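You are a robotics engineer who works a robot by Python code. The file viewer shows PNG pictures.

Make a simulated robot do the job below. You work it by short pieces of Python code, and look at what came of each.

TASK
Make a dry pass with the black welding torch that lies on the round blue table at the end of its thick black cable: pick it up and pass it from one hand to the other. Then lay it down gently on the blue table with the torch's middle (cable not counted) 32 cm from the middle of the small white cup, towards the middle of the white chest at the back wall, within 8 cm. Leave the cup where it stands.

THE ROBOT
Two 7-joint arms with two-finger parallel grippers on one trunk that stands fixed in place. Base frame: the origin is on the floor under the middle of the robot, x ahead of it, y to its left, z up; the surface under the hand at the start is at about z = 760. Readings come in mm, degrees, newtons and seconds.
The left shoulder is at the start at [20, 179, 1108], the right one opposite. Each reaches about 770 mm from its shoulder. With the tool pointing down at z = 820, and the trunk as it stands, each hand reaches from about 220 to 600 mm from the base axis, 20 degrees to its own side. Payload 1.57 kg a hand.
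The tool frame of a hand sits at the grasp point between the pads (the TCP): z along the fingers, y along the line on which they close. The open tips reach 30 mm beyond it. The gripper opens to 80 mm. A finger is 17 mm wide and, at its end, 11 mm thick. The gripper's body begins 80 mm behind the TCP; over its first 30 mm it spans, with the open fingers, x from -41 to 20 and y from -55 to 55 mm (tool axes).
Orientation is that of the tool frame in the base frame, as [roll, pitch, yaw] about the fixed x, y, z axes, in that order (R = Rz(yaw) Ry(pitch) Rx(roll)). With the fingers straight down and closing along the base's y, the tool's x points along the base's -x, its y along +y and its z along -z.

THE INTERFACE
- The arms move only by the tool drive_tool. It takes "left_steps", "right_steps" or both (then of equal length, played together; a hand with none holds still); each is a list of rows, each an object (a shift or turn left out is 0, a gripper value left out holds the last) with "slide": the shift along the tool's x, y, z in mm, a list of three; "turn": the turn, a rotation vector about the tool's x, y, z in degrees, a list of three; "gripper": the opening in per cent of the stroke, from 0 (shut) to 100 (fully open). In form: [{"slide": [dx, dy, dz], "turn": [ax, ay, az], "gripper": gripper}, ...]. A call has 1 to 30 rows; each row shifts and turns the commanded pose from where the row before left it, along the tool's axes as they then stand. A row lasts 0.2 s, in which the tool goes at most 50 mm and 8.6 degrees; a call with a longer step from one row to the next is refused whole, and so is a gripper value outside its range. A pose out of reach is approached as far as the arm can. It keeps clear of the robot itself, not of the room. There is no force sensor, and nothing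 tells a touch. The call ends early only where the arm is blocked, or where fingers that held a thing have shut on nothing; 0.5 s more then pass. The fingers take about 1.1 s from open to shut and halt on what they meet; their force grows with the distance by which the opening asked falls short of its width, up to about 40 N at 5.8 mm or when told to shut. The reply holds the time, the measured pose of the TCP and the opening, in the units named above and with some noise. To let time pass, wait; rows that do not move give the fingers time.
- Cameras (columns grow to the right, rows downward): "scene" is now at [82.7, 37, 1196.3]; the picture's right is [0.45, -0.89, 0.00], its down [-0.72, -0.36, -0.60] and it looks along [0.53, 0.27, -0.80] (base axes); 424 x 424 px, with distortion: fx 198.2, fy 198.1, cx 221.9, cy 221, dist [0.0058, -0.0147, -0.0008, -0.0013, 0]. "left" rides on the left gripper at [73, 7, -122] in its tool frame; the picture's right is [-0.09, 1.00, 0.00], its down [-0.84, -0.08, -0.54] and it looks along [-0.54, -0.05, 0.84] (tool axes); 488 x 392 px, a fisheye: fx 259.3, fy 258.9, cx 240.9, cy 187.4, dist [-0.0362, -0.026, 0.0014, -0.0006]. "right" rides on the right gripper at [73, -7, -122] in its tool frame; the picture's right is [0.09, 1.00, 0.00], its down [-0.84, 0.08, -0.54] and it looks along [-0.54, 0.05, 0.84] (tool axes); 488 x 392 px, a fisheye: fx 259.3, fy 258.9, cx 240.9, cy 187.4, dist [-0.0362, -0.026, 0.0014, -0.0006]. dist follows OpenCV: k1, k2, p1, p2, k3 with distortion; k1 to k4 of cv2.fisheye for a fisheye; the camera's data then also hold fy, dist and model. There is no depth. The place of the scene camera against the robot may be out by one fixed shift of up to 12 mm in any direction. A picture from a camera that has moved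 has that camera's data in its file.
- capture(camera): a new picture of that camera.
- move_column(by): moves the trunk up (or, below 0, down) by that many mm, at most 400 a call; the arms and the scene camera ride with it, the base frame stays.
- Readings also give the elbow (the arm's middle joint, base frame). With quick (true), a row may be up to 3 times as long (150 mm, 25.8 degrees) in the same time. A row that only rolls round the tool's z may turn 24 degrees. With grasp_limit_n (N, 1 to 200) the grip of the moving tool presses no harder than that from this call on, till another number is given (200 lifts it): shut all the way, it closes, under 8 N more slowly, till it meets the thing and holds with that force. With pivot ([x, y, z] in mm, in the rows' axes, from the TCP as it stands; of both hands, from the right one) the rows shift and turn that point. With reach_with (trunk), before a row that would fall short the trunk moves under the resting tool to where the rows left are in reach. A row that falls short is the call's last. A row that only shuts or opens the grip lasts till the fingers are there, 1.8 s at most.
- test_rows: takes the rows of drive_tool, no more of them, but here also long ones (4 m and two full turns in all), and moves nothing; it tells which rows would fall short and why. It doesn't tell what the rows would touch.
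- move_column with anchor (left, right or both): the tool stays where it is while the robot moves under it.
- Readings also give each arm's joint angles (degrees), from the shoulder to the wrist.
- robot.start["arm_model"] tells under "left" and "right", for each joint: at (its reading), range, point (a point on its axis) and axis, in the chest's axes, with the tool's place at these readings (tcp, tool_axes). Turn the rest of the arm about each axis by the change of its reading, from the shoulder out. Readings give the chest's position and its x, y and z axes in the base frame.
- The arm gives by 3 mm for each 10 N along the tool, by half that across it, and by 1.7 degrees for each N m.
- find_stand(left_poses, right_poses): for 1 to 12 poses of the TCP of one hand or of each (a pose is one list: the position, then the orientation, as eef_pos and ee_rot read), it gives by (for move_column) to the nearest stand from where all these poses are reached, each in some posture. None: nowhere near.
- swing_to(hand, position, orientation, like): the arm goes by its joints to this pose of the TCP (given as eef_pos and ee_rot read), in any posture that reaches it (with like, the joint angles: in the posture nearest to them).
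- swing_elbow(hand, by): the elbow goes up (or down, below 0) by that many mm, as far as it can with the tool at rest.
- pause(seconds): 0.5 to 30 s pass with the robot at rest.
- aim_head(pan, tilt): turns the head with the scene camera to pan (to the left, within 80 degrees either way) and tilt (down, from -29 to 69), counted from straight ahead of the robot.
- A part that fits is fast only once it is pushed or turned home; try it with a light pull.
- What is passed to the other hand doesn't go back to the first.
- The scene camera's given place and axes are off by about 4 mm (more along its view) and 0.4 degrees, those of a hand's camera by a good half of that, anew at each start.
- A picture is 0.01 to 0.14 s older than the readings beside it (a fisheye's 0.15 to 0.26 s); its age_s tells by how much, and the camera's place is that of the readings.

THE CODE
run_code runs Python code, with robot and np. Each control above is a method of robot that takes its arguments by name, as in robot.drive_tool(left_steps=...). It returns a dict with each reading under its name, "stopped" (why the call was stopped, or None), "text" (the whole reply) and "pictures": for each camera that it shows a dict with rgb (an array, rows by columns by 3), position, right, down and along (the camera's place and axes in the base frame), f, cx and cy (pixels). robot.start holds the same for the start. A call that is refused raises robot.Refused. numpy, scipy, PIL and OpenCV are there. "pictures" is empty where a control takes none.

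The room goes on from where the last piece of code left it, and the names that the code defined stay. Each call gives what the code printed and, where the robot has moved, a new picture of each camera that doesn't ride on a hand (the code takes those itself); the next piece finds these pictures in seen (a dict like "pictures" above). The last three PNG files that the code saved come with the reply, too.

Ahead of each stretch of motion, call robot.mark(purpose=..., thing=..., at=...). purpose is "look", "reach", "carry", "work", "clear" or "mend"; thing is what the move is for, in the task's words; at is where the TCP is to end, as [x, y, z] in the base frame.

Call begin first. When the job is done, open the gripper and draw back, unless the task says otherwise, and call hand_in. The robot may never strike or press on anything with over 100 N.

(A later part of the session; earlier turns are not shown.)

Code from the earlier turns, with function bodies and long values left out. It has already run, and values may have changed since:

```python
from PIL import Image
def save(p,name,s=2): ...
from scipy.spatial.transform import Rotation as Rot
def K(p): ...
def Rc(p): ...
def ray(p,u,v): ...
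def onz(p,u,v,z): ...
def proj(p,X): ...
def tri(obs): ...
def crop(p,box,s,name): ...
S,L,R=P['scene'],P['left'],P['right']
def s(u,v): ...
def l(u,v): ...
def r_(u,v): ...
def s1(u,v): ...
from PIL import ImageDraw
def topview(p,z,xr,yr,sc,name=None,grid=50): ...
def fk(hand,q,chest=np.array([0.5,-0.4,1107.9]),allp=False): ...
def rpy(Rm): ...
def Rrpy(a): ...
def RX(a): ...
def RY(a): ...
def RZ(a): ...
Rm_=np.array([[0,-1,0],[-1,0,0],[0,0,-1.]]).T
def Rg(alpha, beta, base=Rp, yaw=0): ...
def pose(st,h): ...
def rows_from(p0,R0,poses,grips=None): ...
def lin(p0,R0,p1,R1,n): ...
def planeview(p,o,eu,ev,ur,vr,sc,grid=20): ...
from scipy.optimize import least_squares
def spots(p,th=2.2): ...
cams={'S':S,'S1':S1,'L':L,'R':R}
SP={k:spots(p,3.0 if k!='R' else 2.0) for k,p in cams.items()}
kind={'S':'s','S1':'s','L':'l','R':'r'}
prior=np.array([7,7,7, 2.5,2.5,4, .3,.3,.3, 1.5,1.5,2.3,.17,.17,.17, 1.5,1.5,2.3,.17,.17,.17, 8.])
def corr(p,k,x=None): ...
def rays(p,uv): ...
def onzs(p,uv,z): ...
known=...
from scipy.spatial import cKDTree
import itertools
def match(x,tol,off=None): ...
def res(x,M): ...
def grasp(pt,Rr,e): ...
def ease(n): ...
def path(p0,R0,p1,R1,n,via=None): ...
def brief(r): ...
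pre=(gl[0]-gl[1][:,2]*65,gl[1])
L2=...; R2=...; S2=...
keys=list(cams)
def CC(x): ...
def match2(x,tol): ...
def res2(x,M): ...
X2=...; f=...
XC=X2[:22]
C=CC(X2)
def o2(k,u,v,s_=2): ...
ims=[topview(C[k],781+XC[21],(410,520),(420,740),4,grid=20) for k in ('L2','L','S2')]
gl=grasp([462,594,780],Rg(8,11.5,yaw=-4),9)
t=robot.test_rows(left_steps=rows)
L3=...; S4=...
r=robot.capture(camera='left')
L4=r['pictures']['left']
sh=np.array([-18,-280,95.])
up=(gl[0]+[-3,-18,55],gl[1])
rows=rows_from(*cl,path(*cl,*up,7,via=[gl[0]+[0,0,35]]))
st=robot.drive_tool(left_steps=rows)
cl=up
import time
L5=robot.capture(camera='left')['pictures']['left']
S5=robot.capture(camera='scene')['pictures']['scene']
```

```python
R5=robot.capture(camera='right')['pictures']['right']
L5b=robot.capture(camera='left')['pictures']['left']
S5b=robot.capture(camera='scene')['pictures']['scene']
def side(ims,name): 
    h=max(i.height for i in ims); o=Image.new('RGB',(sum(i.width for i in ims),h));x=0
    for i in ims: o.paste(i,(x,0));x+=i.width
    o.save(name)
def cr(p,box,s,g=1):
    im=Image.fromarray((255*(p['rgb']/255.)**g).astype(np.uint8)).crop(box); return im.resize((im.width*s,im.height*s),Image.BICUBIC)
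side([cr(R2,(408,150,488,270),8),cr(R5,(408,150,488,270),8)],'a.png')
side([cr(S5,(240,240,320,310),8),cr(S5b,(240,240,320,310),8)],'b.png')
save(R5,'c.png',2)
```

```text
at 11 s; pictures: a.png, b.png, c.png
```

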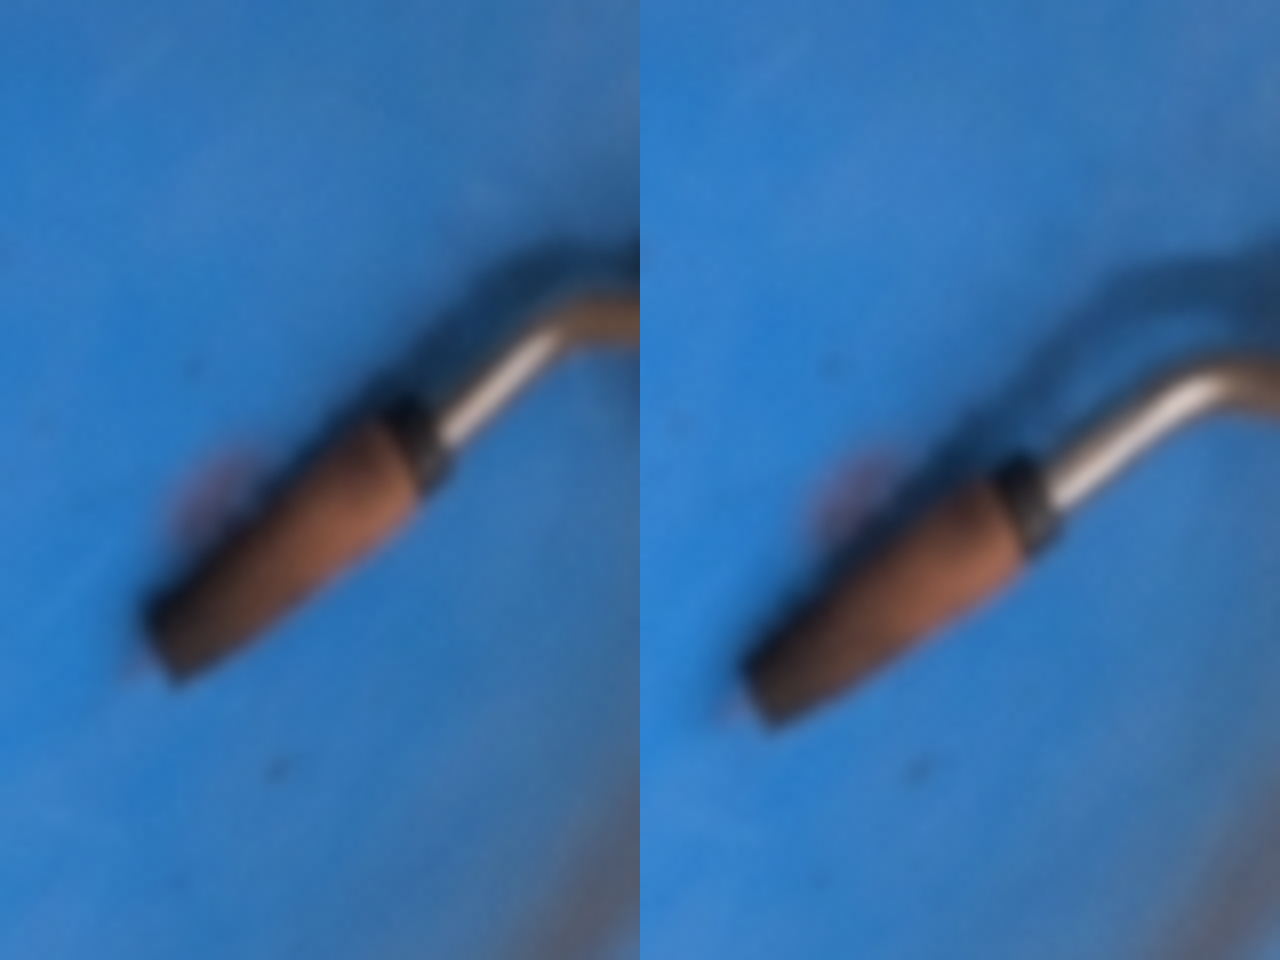

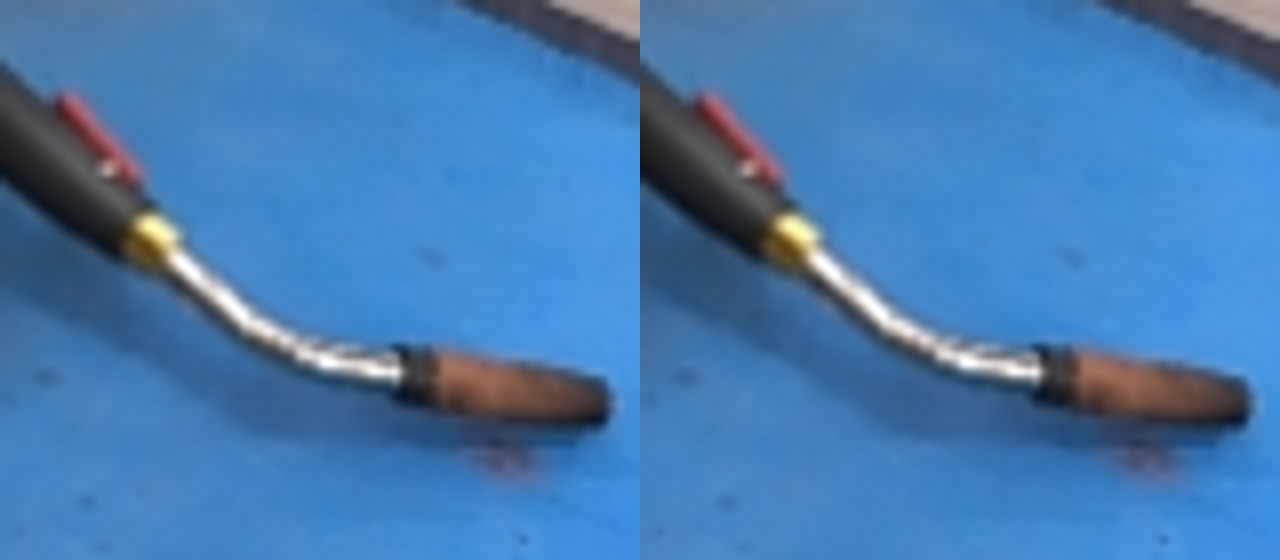

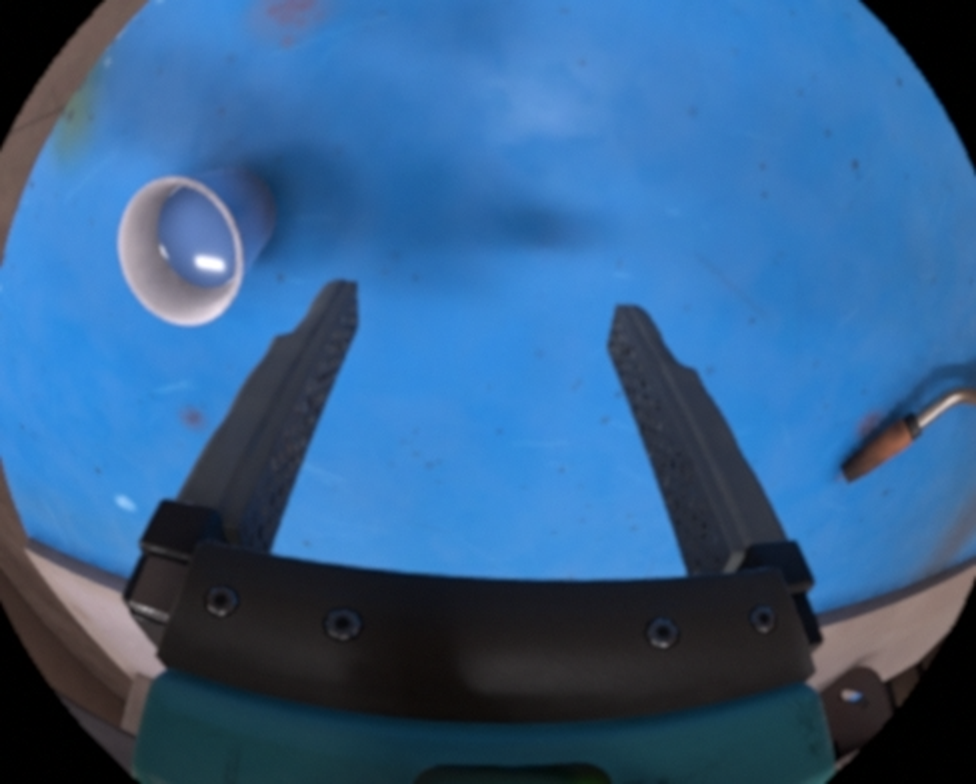

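```python
up2=(gl[0]+[2,-55,145],gl[1])
rows=rows_from(*cl,path(*cl,*up2,9,via=[gl[0]+[-1,-28,105]]))
t=robot.test_rows(left_steps=rows); print(t['text'])
if 'every row' in t['text']:
    st=robot.drive_tool(left_steps=rows); brief(st); cl=up2
    time.sleep(0.4)
    def snap(): return [robot.capture(camera=c)['pictures'][c] for c in ('scene','left','right')]
    S6,L6,R6=snap()
    save(L6,'a.png',2); save(R6,'b.png',2); crop(S6,(190,170,340,310),8,'c.png')
```

```text
every row is in reach
stopped: None t 13.0
left [461.8, 536.8, 942.8] [168.7, -7.6, 87.5] 38.5 [79.9, 57.9, -39.6, 52.0, 53.4, -104.5, -111.3] [192.5, 415.9, 1036.0]
right [432.5, 9.3, 877.9] [-179.9, 0.0, 179.9] 79.6 [77.0, 10.9, -62.2, 83.8, 73.3, -113.0, 66.3] [304.4, -208.0, 990.6]
[1.0, 0.5, 1042.0]
at 13 s; pictures: scene, a.png, b.png, c.png
```

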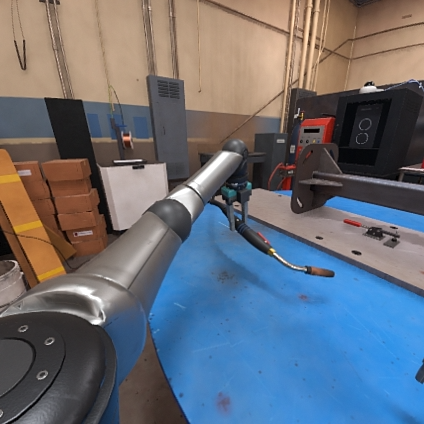

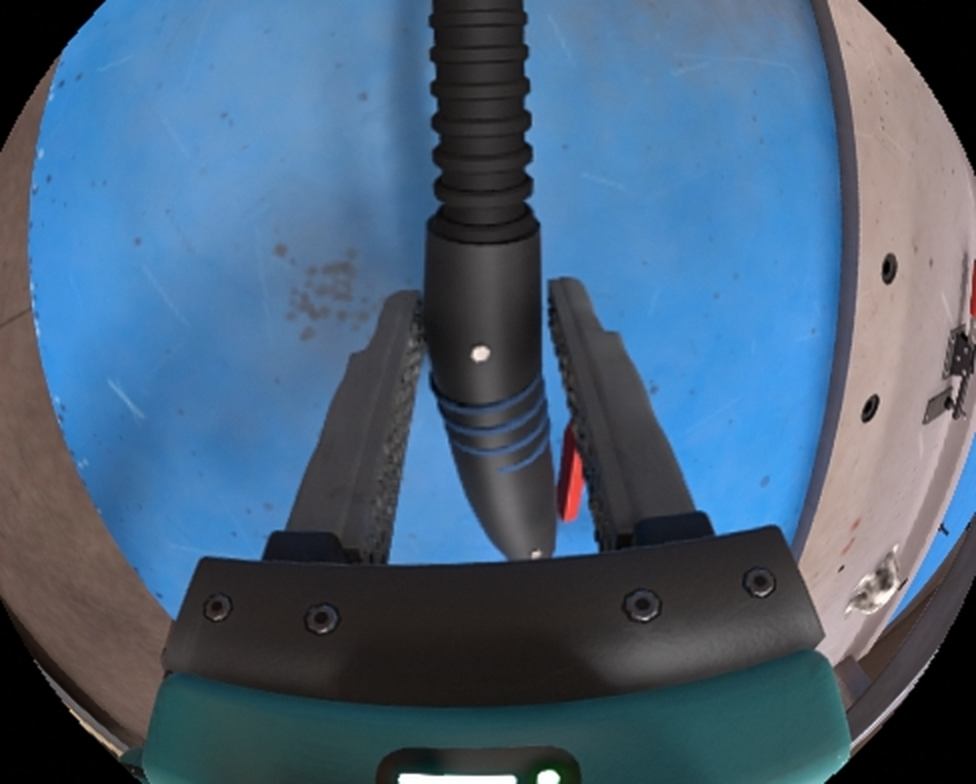

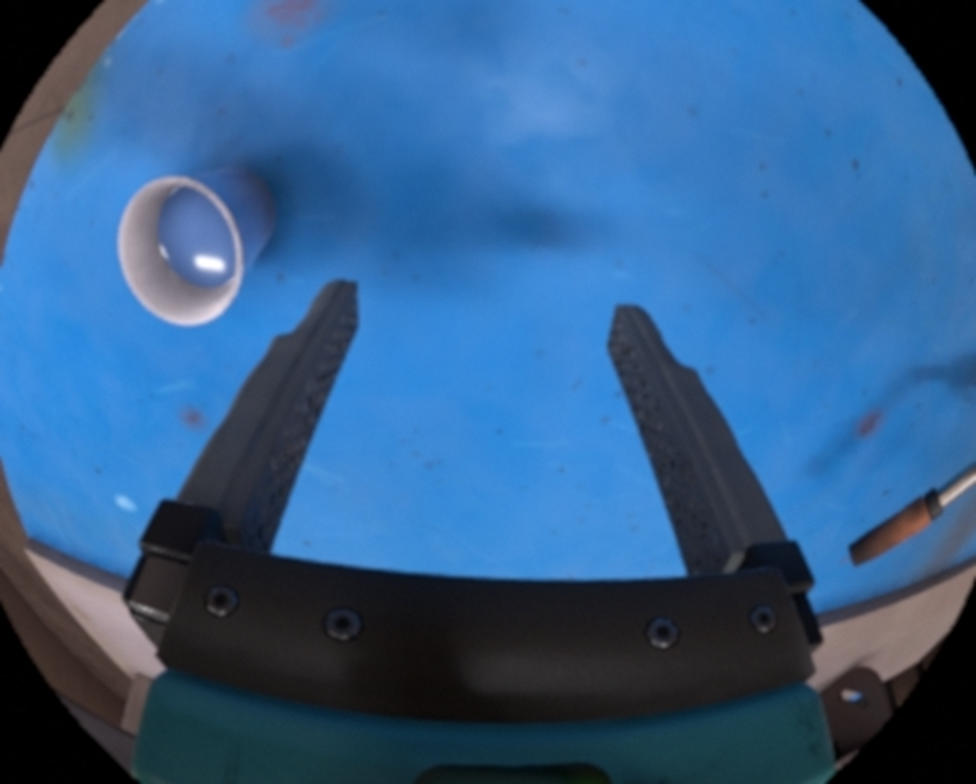

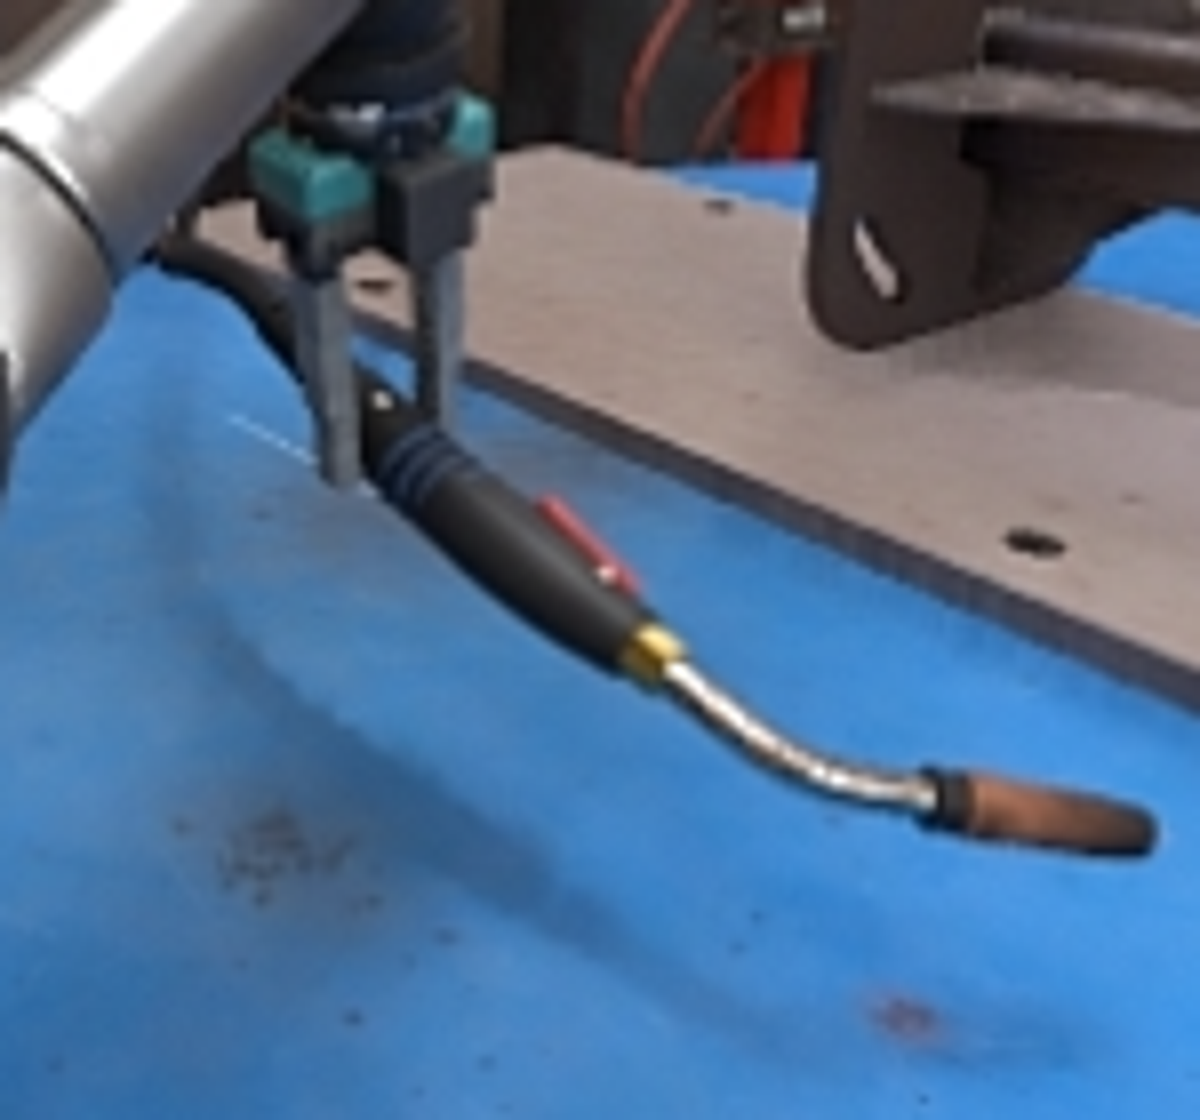

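```python
def ob(p,k,u,v,s_=2,o=(0,0)): return (corr(p,k),o[0]+(u+.5)/s_-.5,o[1]+(v+.5)/s_-.5)
print('rear screw',tri([ob(L2,'l',490.5,254),ob(L3,'l',481,327.5),ob(S4,'s',287,491,8,(190,190)),ob(S,'s',427,695,7,(60,50))]))
print('collar',tri([ob(S4,'s',775,783,8,(190,190)),ob(R2,'r',420,445,8,(408,150)),ob(L,'l',126,270,4,(160,150))]))
print('tip',tri([ob(S4,'s',970,808,8,(190,190)),ob(R2,'r',160,650,8,(408,150)),ob(L,'l',60,357,4,(160,150))]))
KP={'rs':np.array([458.9,595.6,797.4]),'fs':np.array([463.2,478.1,798.4]),'br':np.array([461.6,448,783.]),
    'tip':tri([ob(S4,'s',970,808,8,(190,190)),ob(R2,'r',160,650,8,(408,150)),ob(L,'l',60,357,4,(160,150))])[0],
    'col':tri([ob(S4,'s',775,783,8,(190,190)),ob(R2,'r',420,445,8,(408,150)),ob(L,'l',126,270,4,(160,150))])[0]}
G0=np.array([462,594,780.])
def fitT(obs,x0):
    def T(x,X): return Rot.from_rotvec(x[3:],degrees=True).apply(X-G0)+x[:3]
    def rs(x): return np.concatenate([proj(c,T(x,KP[k]))[0]-[u,v] for k,(c,u,v) in obs])
    f=least_squares(rs,x0); print('fit',f.x,'res',f.fun); return f.x[:3],Rot.from_rotvec(f.x[3:],degrees=True).as_matrix()
o=(190,170)
T6=fitT([('rs',ob(L6,'l',480.5,353.5)),('fs',ob(L6,'l',536,554)),('rs',ob(S6,'s',382,400,8,o)),('fs',ob(S6,'s',605,574,8,o)),('br',ob(S6,'s',650,655,8,o)),('col',ob(S6,'s',944,799,8,o)),('tip',ob(S6,'s',1152,831,8,o)),('col',ob(R6,'r',932,504)),('tip',ob(R6,'r',852,556))],np.array([465,540,925,14,0,0.]))
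def TT(T,X): return (np.array(X,float)-G0)@T[1].T+T[0]
print('tip',TT(T6,KP['tip']))
p6,Q6=pose(st,'left'); print('grip point in tool',Q6.T@(T6[0]-p6))
cup=np.array([426.2,-118.6]); chest=np.array([660,3000.]); dirn=(chest-cup)/np.linalg.norm(chest-cup); goal=cup+320*dirn; print(goal)
```

```text
rear screw (array([459.3, 595.6, 796.6]), [0.09348268973065543, 0.3353689386558954, 0.7384134865294216, 0.4784755013730625])
collar (array([502.4, 354.1, 779. ]), [1.4052163704612395, 1.8744756925121018, 1.7273031800773206])
tip (array([557.7, 308.4, 772.9]), [1.2400856808736331, 1.822272509028121, 2.762696749097596])
fit [466.3 540.  923.9  16.4  -3.1   3.1] res [ 0.2 -0.  -0.9  0.   0.4 -0.   0.3 -0.1  0.6  0.4 -0.3  0.2 -1.5  0.6
  0.4  1.  -0.5  0.4]
tip [579.6 272.8 842.9]
grip point in tool [ 0.9  0.6 19.7]
[450.1 200.5]
at 13 s; pictures: none, as the robot has not moved
```

```python
def boxpts(x,y,z,step=6):
    g=[np.linspace(a,b,max(2,int(abs(b-a)/step)+1)) for a,b in (x,y,z)]
    return np.array(np.meshgrid(*g)).reshape(3,-1).T
def handpts(gap,sgn):
    d={}
    d['fing']=np.vstack([boxpts((-8.5,8.5),(s_*gap/2,s_*(gap/2+11)),(-80,30),3) for s_ in (1,-1)])
    cyl=np.array([[38*np.cos(a),38*np.sin(a),z] for a in np.linspace(0,6.28,30) for z in np.arange(-250,-109,7)])
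    d['body']=np.vstack([boxpts((-20,20),(-55,55),(-120,-75)),boxpts((-41,0),(-22,22),(-120,-80)),cyl])
    c=boxpts((-14,14),(-14,14),(-28,0),5)@np.array([[0,1,0],[-.84,0,-.54],[-.54,0,.84]])+[73,7*sgn,-122]
    d['cam']=c
    return d
def seg(a,b,r,n=12): return np.c_[np.linspace(a,b,n),np.full(n,r)]
TOR=np.vstack([seg([476,688,778],[467,625,779],13),seg([467,625,779],[460,570,780],19.5),seg([460,570,780],[461,458,782],19.5,25),seg([461,458,782],[466,390,782],8),seg([466,390,782],KP['col'],8),seg(KP['col'],KP['tip'],13)])
TRG=boxpts((480,494),(475,532),(773,787),3)
def world(ps,P_): return P_@ps[1].T+ps[0]
def clear(pL,gL,pR,gR,T):
    HL=np.vstack([world(pL,v) for v in handpts(gL,1).values()]); tl=cKDTree(HL); W=TT(T,TOR[:,:3]); o={}
    for k,v in handpts(gR,-1).items():
        w=world(pR,v); o[k+'-L']=tl.query(w)[0].min()
        o[k+'-torch']=(np.linalg.norm(w[:,None]-W[None],axis=2)-TOR[:,3]).min()
        if k=='fing': o['trig']=cKDTree(TT(T,TRG)).query(w)[0].min(); o['zmin']=w[:,2].min()
    return {k:round(float(v)) for k,v in o.items()}
def carryT(T,pa,pb):
    D=pb[1]@pa[1].T; return (pb[0]+D@(T[0]-pa[0]),D@T[1])
def rgrasp(T,al=30,y=555,e=14,be=0):
    p,Rr=grasp([459.5,y,780],Rg(al,be,Rm_),e); return TT(T,p),T[1]@Rr
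crr=(np.array([431.8,8.9,878.4]),Rrpy([180,0,179.9]))
meet=(np.array([428,335,938.]),RZ(-3)@RX(-4)@cl[1])
Tm=carryT(T6,cl,meet); print(Tm[0],Rot.from_matrix(Tm[1]).as_rotvec(degrees=True),TT(Tm,KP['tip']))
gr=rgrasp(Tm); rpre=(gr[0]-gr[1][:,2]*70,gr[1]); print(gr[0],rpre[0],rpy(gr[1]))
n=18
lp=path(*cl,*meet,n); rp=path(*crr,*rpre,n,via=[[425,50,975]])
for a,b in zip(lp,rp): print(b[0],clear(a,38.5,b,80,carryT(T6,cl,a)))
print(clear(meet,38.5,gr,60,Tm),clear(meet,38.5,gr,38,Tm))
print(robot.test_rows(left_steps=rows_from(*cl,lp+[meet]*3),right_steps=rows_from(*crr,rp+lin(*rpre,*gr,3)))['text'])
```

```text
[434.8 336.8 916.3] [12.3 -3.3  0.2] [533.7  59.  854.1]
[432.  287.9 919.7] [428.9 240.8 971.3] [-175.5   42.2  -87.1]
[431.4  11.6 884.4] {'fing-L': 421, 'fing-torch': 234, 'trig': 359, 'zmin': 853, 'body-L': 412, 'body-torch': 252, 'cam-L': 466, 'cam-torch': 351}
[430.9  15.5 891.5] {'fing-L': 410, 'fing-torch': 224, 'trig': 347, 'zmin': 859, 'body-L': 401, 'body-torch': 249, 'cam-L': 461, 'cam-torch': 350}
[430.4  20.5 899.6] {'fing-L': 398, 'fing-torch': 212, 'trig': 332, 'zmin': 866, 'body-L': 389, 'body-torch': 244, 'cam-L': 455, 'cam-torch': 347}
[429.8  27.1 908.3] {'fing-L': 383, 'fing-torch': 199, 'trig': 314, 'zmin': 874, 'body-L': 375, 'body-torch': 239, 'cam-L': 448, 'cam-torch': 344}
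[429.3  35.5 917.3] {'fing-L': 366, 'fing-torch': 184, 'trig': 294, 'zmin': 882, 'body-L': 358, 'body-torch': 233, 'cam-L': 438, 'cam-torch': 338}
[428.7  45.6 926.2] {'fing-L': 344, 'fing-torch': 168, 'trig': 272, 'zmin': 890, 'body-L': 339, 'body-torch': 227, 'cam-L': 427, 'cam-torch': 331}
[428.3  57.7 934.8] {'fing-L': 320, 'fing-torch': 151, 'trig': 248, 'zmin': 898, 'body-L': 319, 'body-torch': 222, 'cam-L': 413, 'cam-torch': 321}
[427.9  71.7 942.8] {'fing-L': 292, 'fing-torch': 136, 'trig': 224, 'zmin': 905, 'body-L': 297, 'body-torch': 216, 'cam-L': 398, 'cam-torch': 308}
[427.7  87.4 949.9] {'fing-L': 263, 'fing-torch': 122, 'trig': 199, 'zmin': 913, 'body-L': 274, 'body-torch': 208, 'cam-L': 379, 'cam-torch': 293}
[427.5 104.7 956. ] {'fing-L': 234, 'fing-torch': 103, 'trig': 174, 'zmin': 920, 'body-L': 251, 'body-torch': 197, 'cam-L': 359, 'cam-torch': 273}
[427.5 123.1 961.1] {'fing-L': 204, 'fing-torch': 80, 'trig': 150, 'zmin': 926, 'body-L': 227, 'body-torch': 184, 'cam-L': 336, 'cam-torch': 248}
[427.5 142.2 964.9] {'fing-L': 175, 'fing-torch': 64, 'trig': 127, 'zmin': 931, 'body-L': 201, 'body-torch': 169, 'cam-L': 312, 'cam-torch': 223}
[427.7 161.5 967.8] {'fing-L': 148, 'fing-torch': 58, 'trig': 106, 'zmin': 935, 'body-L': 175, 'body-torch': 153, 'cam-L': 287, 'cam-torch': 198}
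[427.9 180.4 969.7] {'fing-L': 123, 'fing-torch': 58, 'trig': 78, 'zmin': 939, 'body-L': 149, 'body-torch': 142, 'cam-L': 262, 'cam-torch': 175}
[428.1 198.3 970.8] {'fing-L': 101, 'fing-torch': 46, 'trig': 58, 'zmin': 942, 'body-L': 126, 'body-torch': 138, 'cam-L': 238, 'cam-torch': 155}
[428.4 214.6 971.4] {'fing-L': 83, 'fing-torch': 42, 'trig': 45, 'zmin': 942, 'body-L': 104, 'body-torch': 124, 'cam-L': 216, 'cam-torch': 140}
[428.6 228.9 971.5] {'fing-L': 69, 'fing-torch': 40, 'trig': 41, 'zmin': 941, 'body-L': 85, 'body-torch': 114, 'cam-L': 196, 'cam-torch': 129}
[428.9 240.8 971.3] {'fing-L': 57, 'fing-torch': 39, 'trig': 38, 'zmin': 941, 'body-L': 69, 'body-torch': 108, 'cam-L': 179, 'cam-torch': 122}
{'fing-L': 14, 'fing-torch': 10, 'trig': 8, 'zmin': 889, 'body-L': 26, 'body-torch': 48, 'cam-L': 140, 'cam-torch': 61} {'fing-L': 14, 'fing-torch': -1, 'trig': 8, 'zmin': 890, 'body-L': 26, 'body-torch': 48, 'cam-L': 140, 'cam-torch': 61}
every row is in reach
at 13 s; pictures: scene
```

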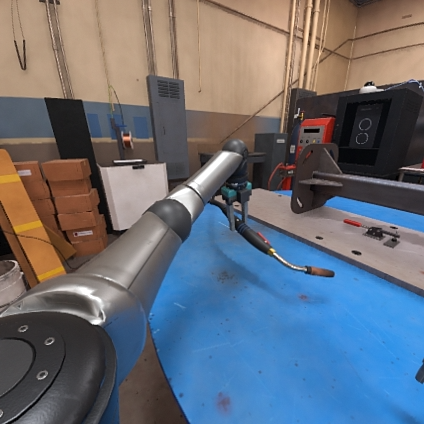

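```python
robot.mark(purpose='carry',thing='black welding torch',at=[float(v) for v in meet[0]])
st=robot.aim_head(pan=25,tilt=38)
st=robot.drive_tool(left_steps=rows_from(*cl,lp),right_steps=rows_from(*crr,rp,[None]*11+[78]*7)); brief(st)
if st['stopped'] is None: cl=meet; crr=rpre
print(meet[0],rpy(meet[1]),rpre[0],rpy(rpre[1]))
time.sleep(0.4)
S7,L7,R7=snap()
save(L7,'a.png',2); save(R7,'b.png',2); save(S7,'c.png',3)
```

```text
stopped: None t 19.2
left [430.5, 337.2, 933.9] [168.5, -3.7, 84.7] 38.2 [75.4, 63.8, -50.5, 99.0, 78.4, -108.0, -66.8] [170.2, 432.9, 1021.6]
right [429.3, 240.8, 970.5] [-175.3, 41.9, -87.0] 62.1 [83.8, -6.0, -61.4, 68.6, 84.1, -73.8, -21.2] [307.2, -123.7, 1026.4]
[0.1, 0.6, 1041.7]
[428. 335. 938.] [168.2  -3.8  84.6] [428.9 240.8 971.3] [-175.5   42.2  -87.1]
at 19 s; pictures: scene, a.png, b.png, c.png
```

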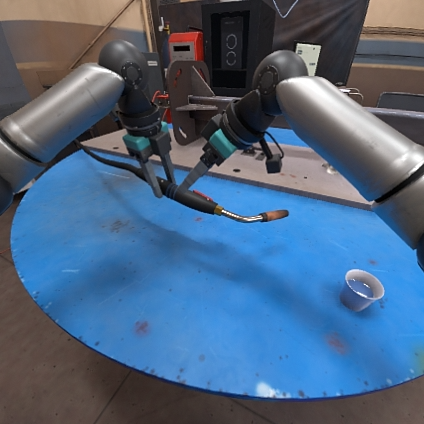

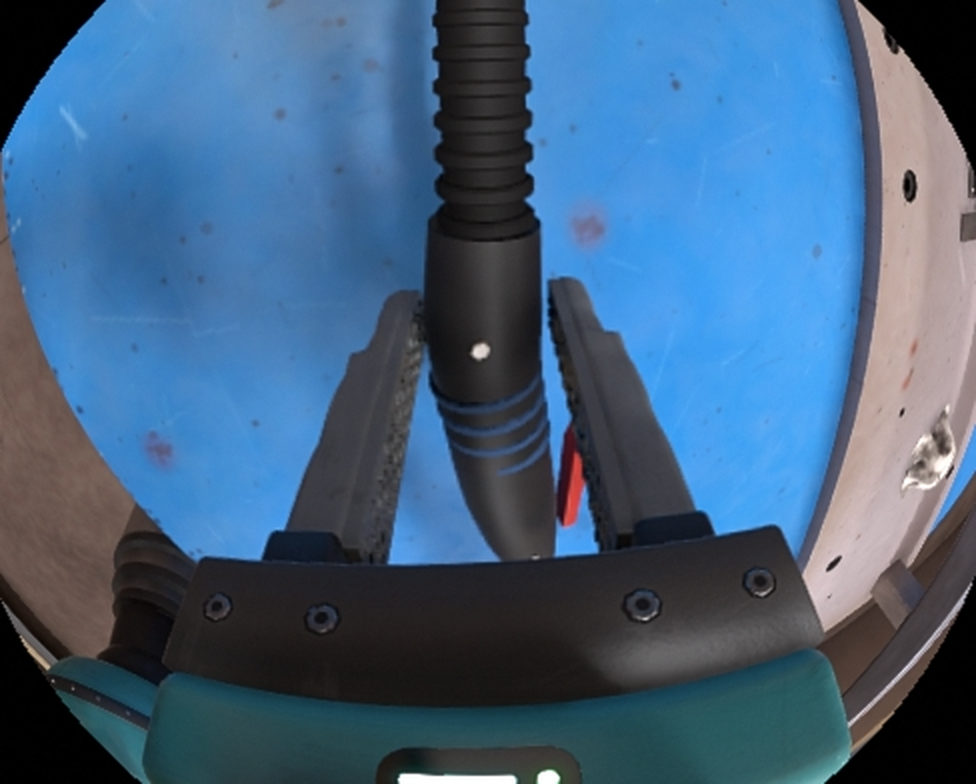

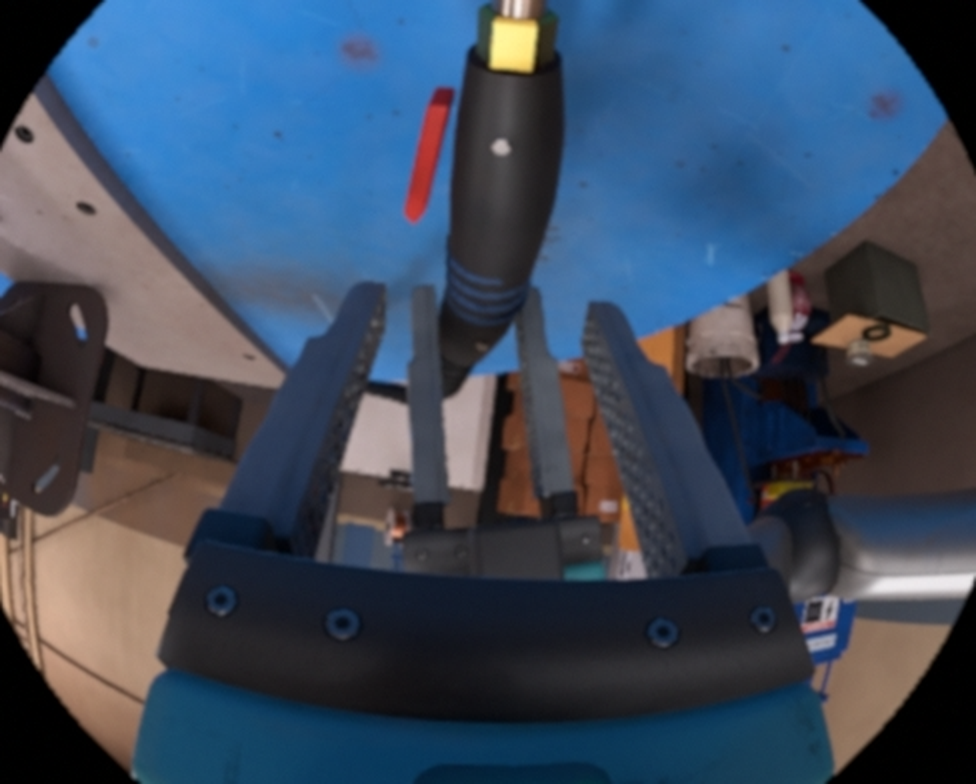

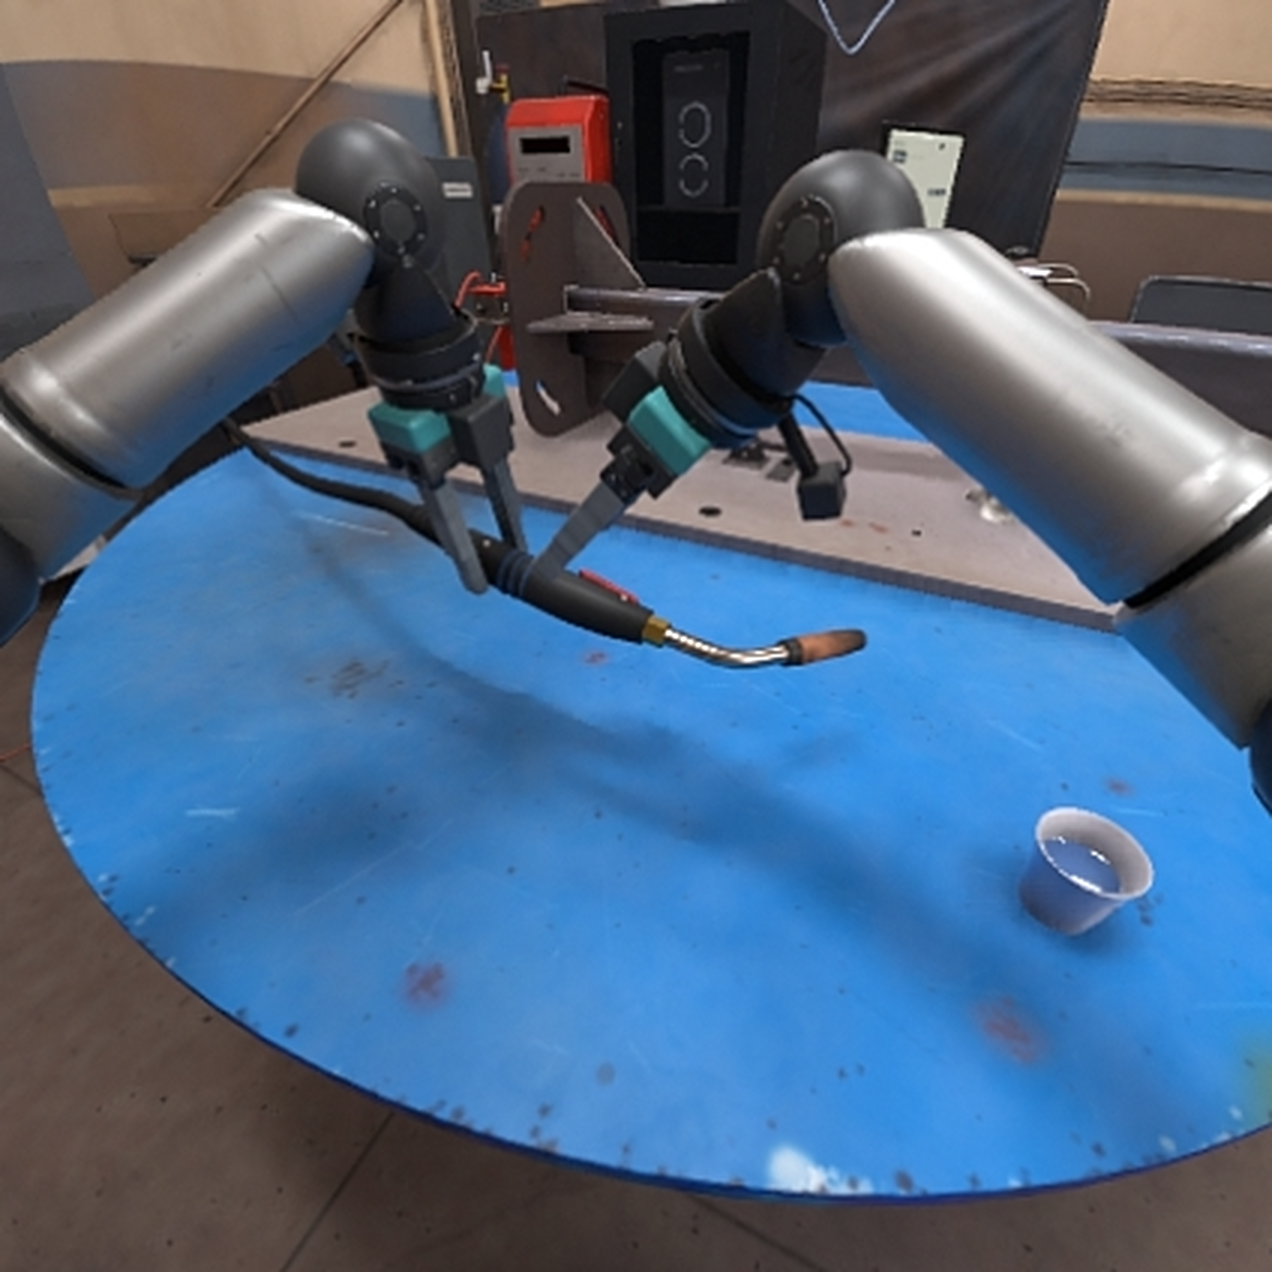

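```python
T7=fitT([('rs',ob(L7,'l',480.5,351.5)),('rs',ob(S7,'s',486,544,3)),('fs',ob(S7,'s',625,596,3)),('br',ob(S7,'s',655,630,3)),('col',ob(S7,'s',794,652,3)),('tip',ob(S7,'s',863,639,3)),('fs',ob(R7,'r',501,147)),('rs',ob(R7,'r',481,346)),('br',ob(R7,'r',517,36))],np.array([435,337,916,12,0,0.]))
gr=rgrasp(T7); print(gr[0],rpy(gr[1]))
pL=pose(st,'left')
print(clear(pL,38.2,gr,62,T7),clear(pL,38.2,gr,38,T7))
def overlay(p,k,sets,s_=2,g=.7):
    im=cr(p,(0,0,p['rgb'].shape[1],p['rgb'].shape[0]),s_,g); d=ImageDraw.Draw(im)
    for X,c in sets:
        for u,v in proj(corr(p,k),X):
            u=(u+.5)*s_;v=(v+.5)*s_; d.ellipse([u-1.5,v-1.5,u+1.5,v+1.5],fill=c)
    return im
edge=np.array([[x,y,780] for y,a,b in [(620,451,482),(600,445,480),(580,443,478),(560,441.5,477.5),(540,441,478),(520,441,478),(500,442,478),(480,444,477)] for x in (a,b)])
fc=np.array([[x,y,z] for x in (-8.5,8.5) for y in (-19,19) for z in (30,20,10,0)])
sets=[(TT(T7,edge),'yellow'),(TT(T7,[[489,531,787],[489,531,773],[482,475,787],[482,475,773]]),'cyan'),(world(gr,fc),'lime'),(world(pL,fc),'magenta')]
overlay(R7,'r',sets,5).crop((800,0,1700,1100)).save('a.png')
overlay(S7,'s',sets,9).crop((1150,1450,2150,2050)).save('b.png')
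crop(S7,(60,120,180,200),10,'c.png')
```

```text
fit [433.2 337.7 917.5  10.7  -3.5   0.3] res [ 0.7 -0.8  0.8 -0.3  0.3  0.3  1.3 -0.3 -0.9 -0.6 -0.7 -0.7 -0.3  0.1
  1.3  0.9  0.8 -0.8]
[430.4 288.9 922.2] [-175.4   40.6  -87. ]
{'fing-L': 12, 'fing-torch': 11, 'trig': 8, 'zmin': 891, 'body-L': 23, 'body-torch': 48, 'cam-L': 137, 'cam-torch': 61} {'fing-L': 13, 'fing-torch': -1, 'trig': 8, 'zmin': 892, 'body-L': 23, 'body-torch': 48, 'cam-L': 137, 'cam-torch': 61}
at 19 s; pictures: a.png, b.png, c.png
```

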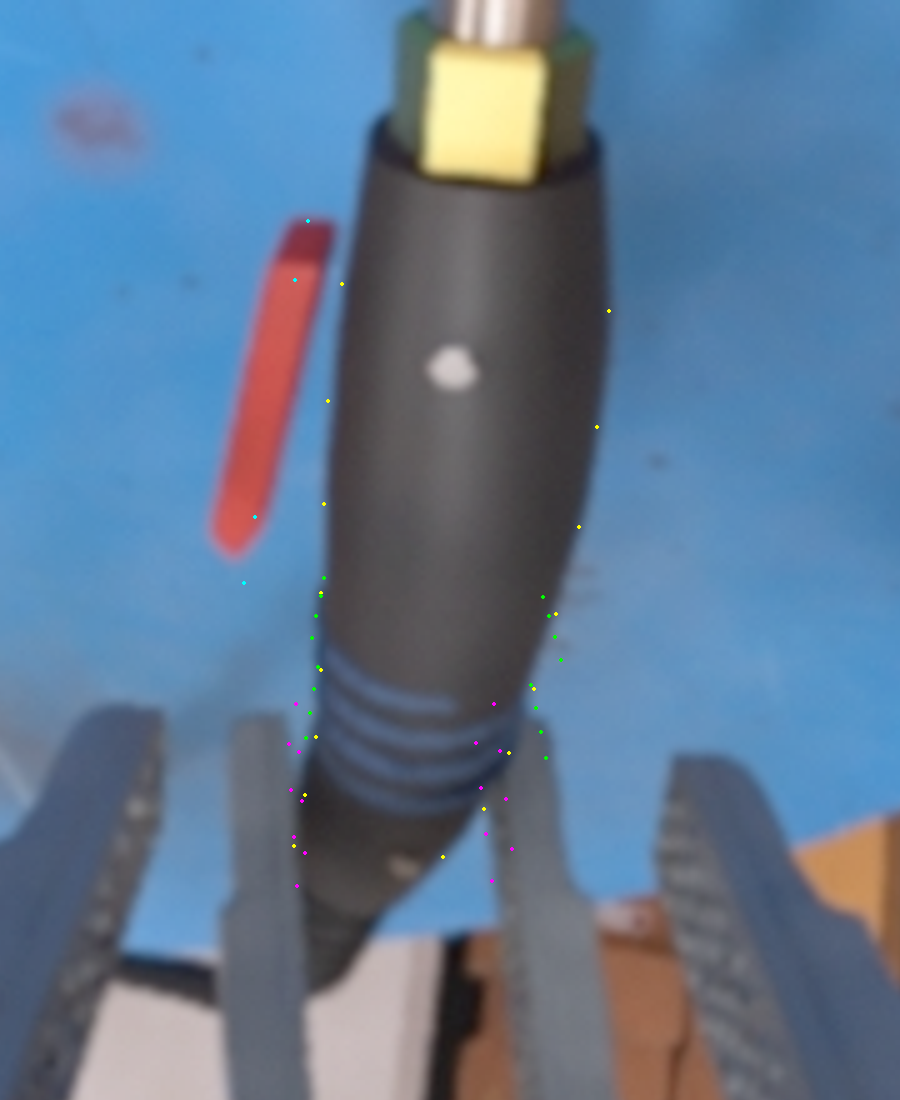

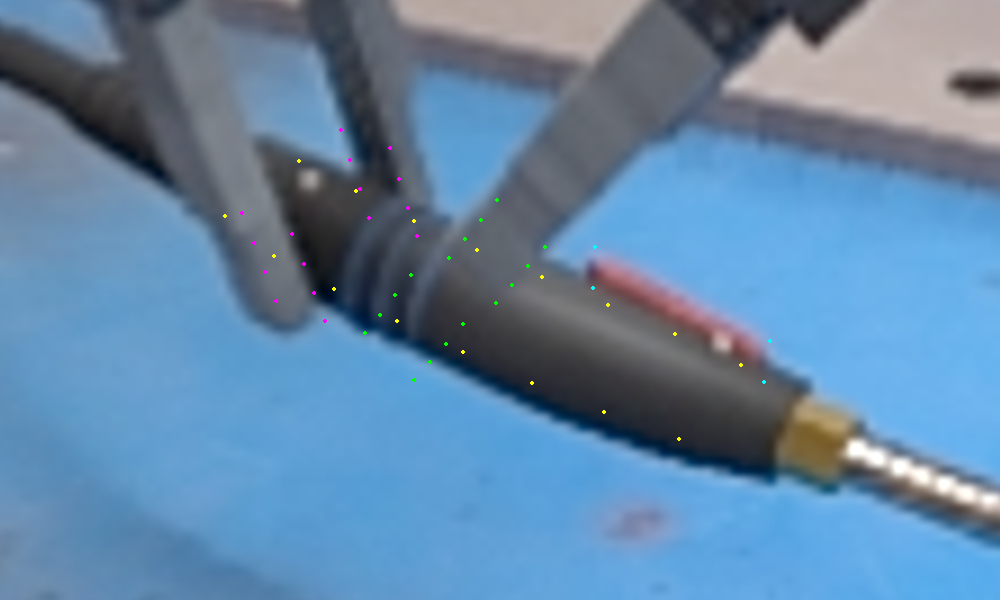

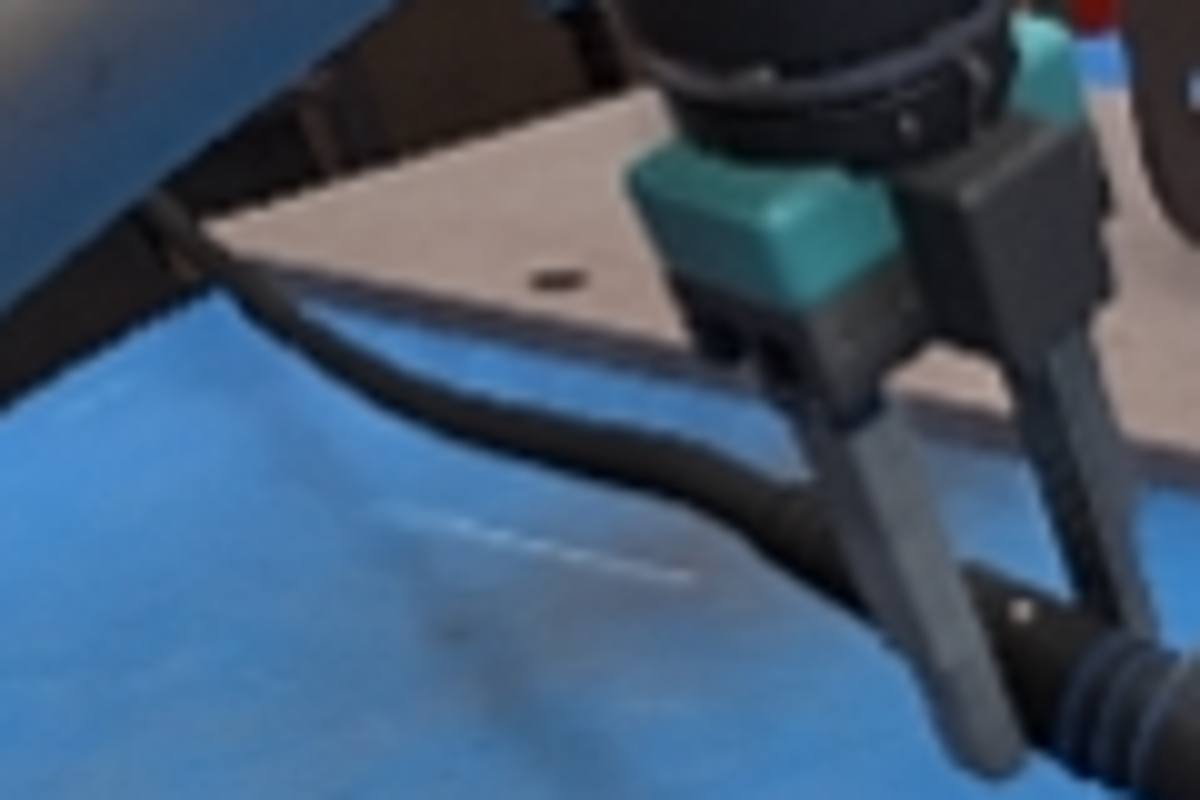

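```python
gr=rgrasp(T7,al=30,y=556,e=14); gr=(gr[0]+[-0.5,0,0],gr[1])
pR=pose(st,'right')
offR=pR[0]-crr[0]; print(offR)
crr=(pR[0].copy(),crr[1])
rows=rows_from(*crr,path(*crr,*gr,8))
t=robot.test_rows(right_steps=rows); print(t['text'])
if 'every row' in t['text']:
    robot.mark(purpose='reach',thing='black welding torch',at=[float(v) for v in gr[0]])
    st=robot.drive_tool(right_steps=rows); brief(st); print(gr[0],rpy(gr[1]))
    if st['stopped'] is None: crr=gr
    time.sleep(0.3)
    S8,L8,R8=snap()
    save(L8,'a.png',2); save(R8,'b.png',2); cr(S8,(120,110,300,240),7,.75).save('c.png')
```

```text
[ 0.4 -0.  -0.8]
every row is in reach
stopped: None t 21.2
left [430.5, 337.2, 933.9] [168.5, -3.7, 84.7] 38.2 [75.4, 63.8, -50.5, 99.0, 78.4, -108.0, -66.8] [170.2, 432.9, 1021.6]
right [429.4, 288.3, 923.6] [-175.2, 40.7, -86.7] 62.1 [81.2, -15.1, -64.9, 57.3, 80.4, -68.7, -25.0] [292.0, -78.5, 1013.2]
[0.1, 0.6, 1041.7]
[429.9 289.9 922.4] [-175.4   40.6  -87. ]
at 21 s; pictures: scene, a.png, b.png, c.png
```

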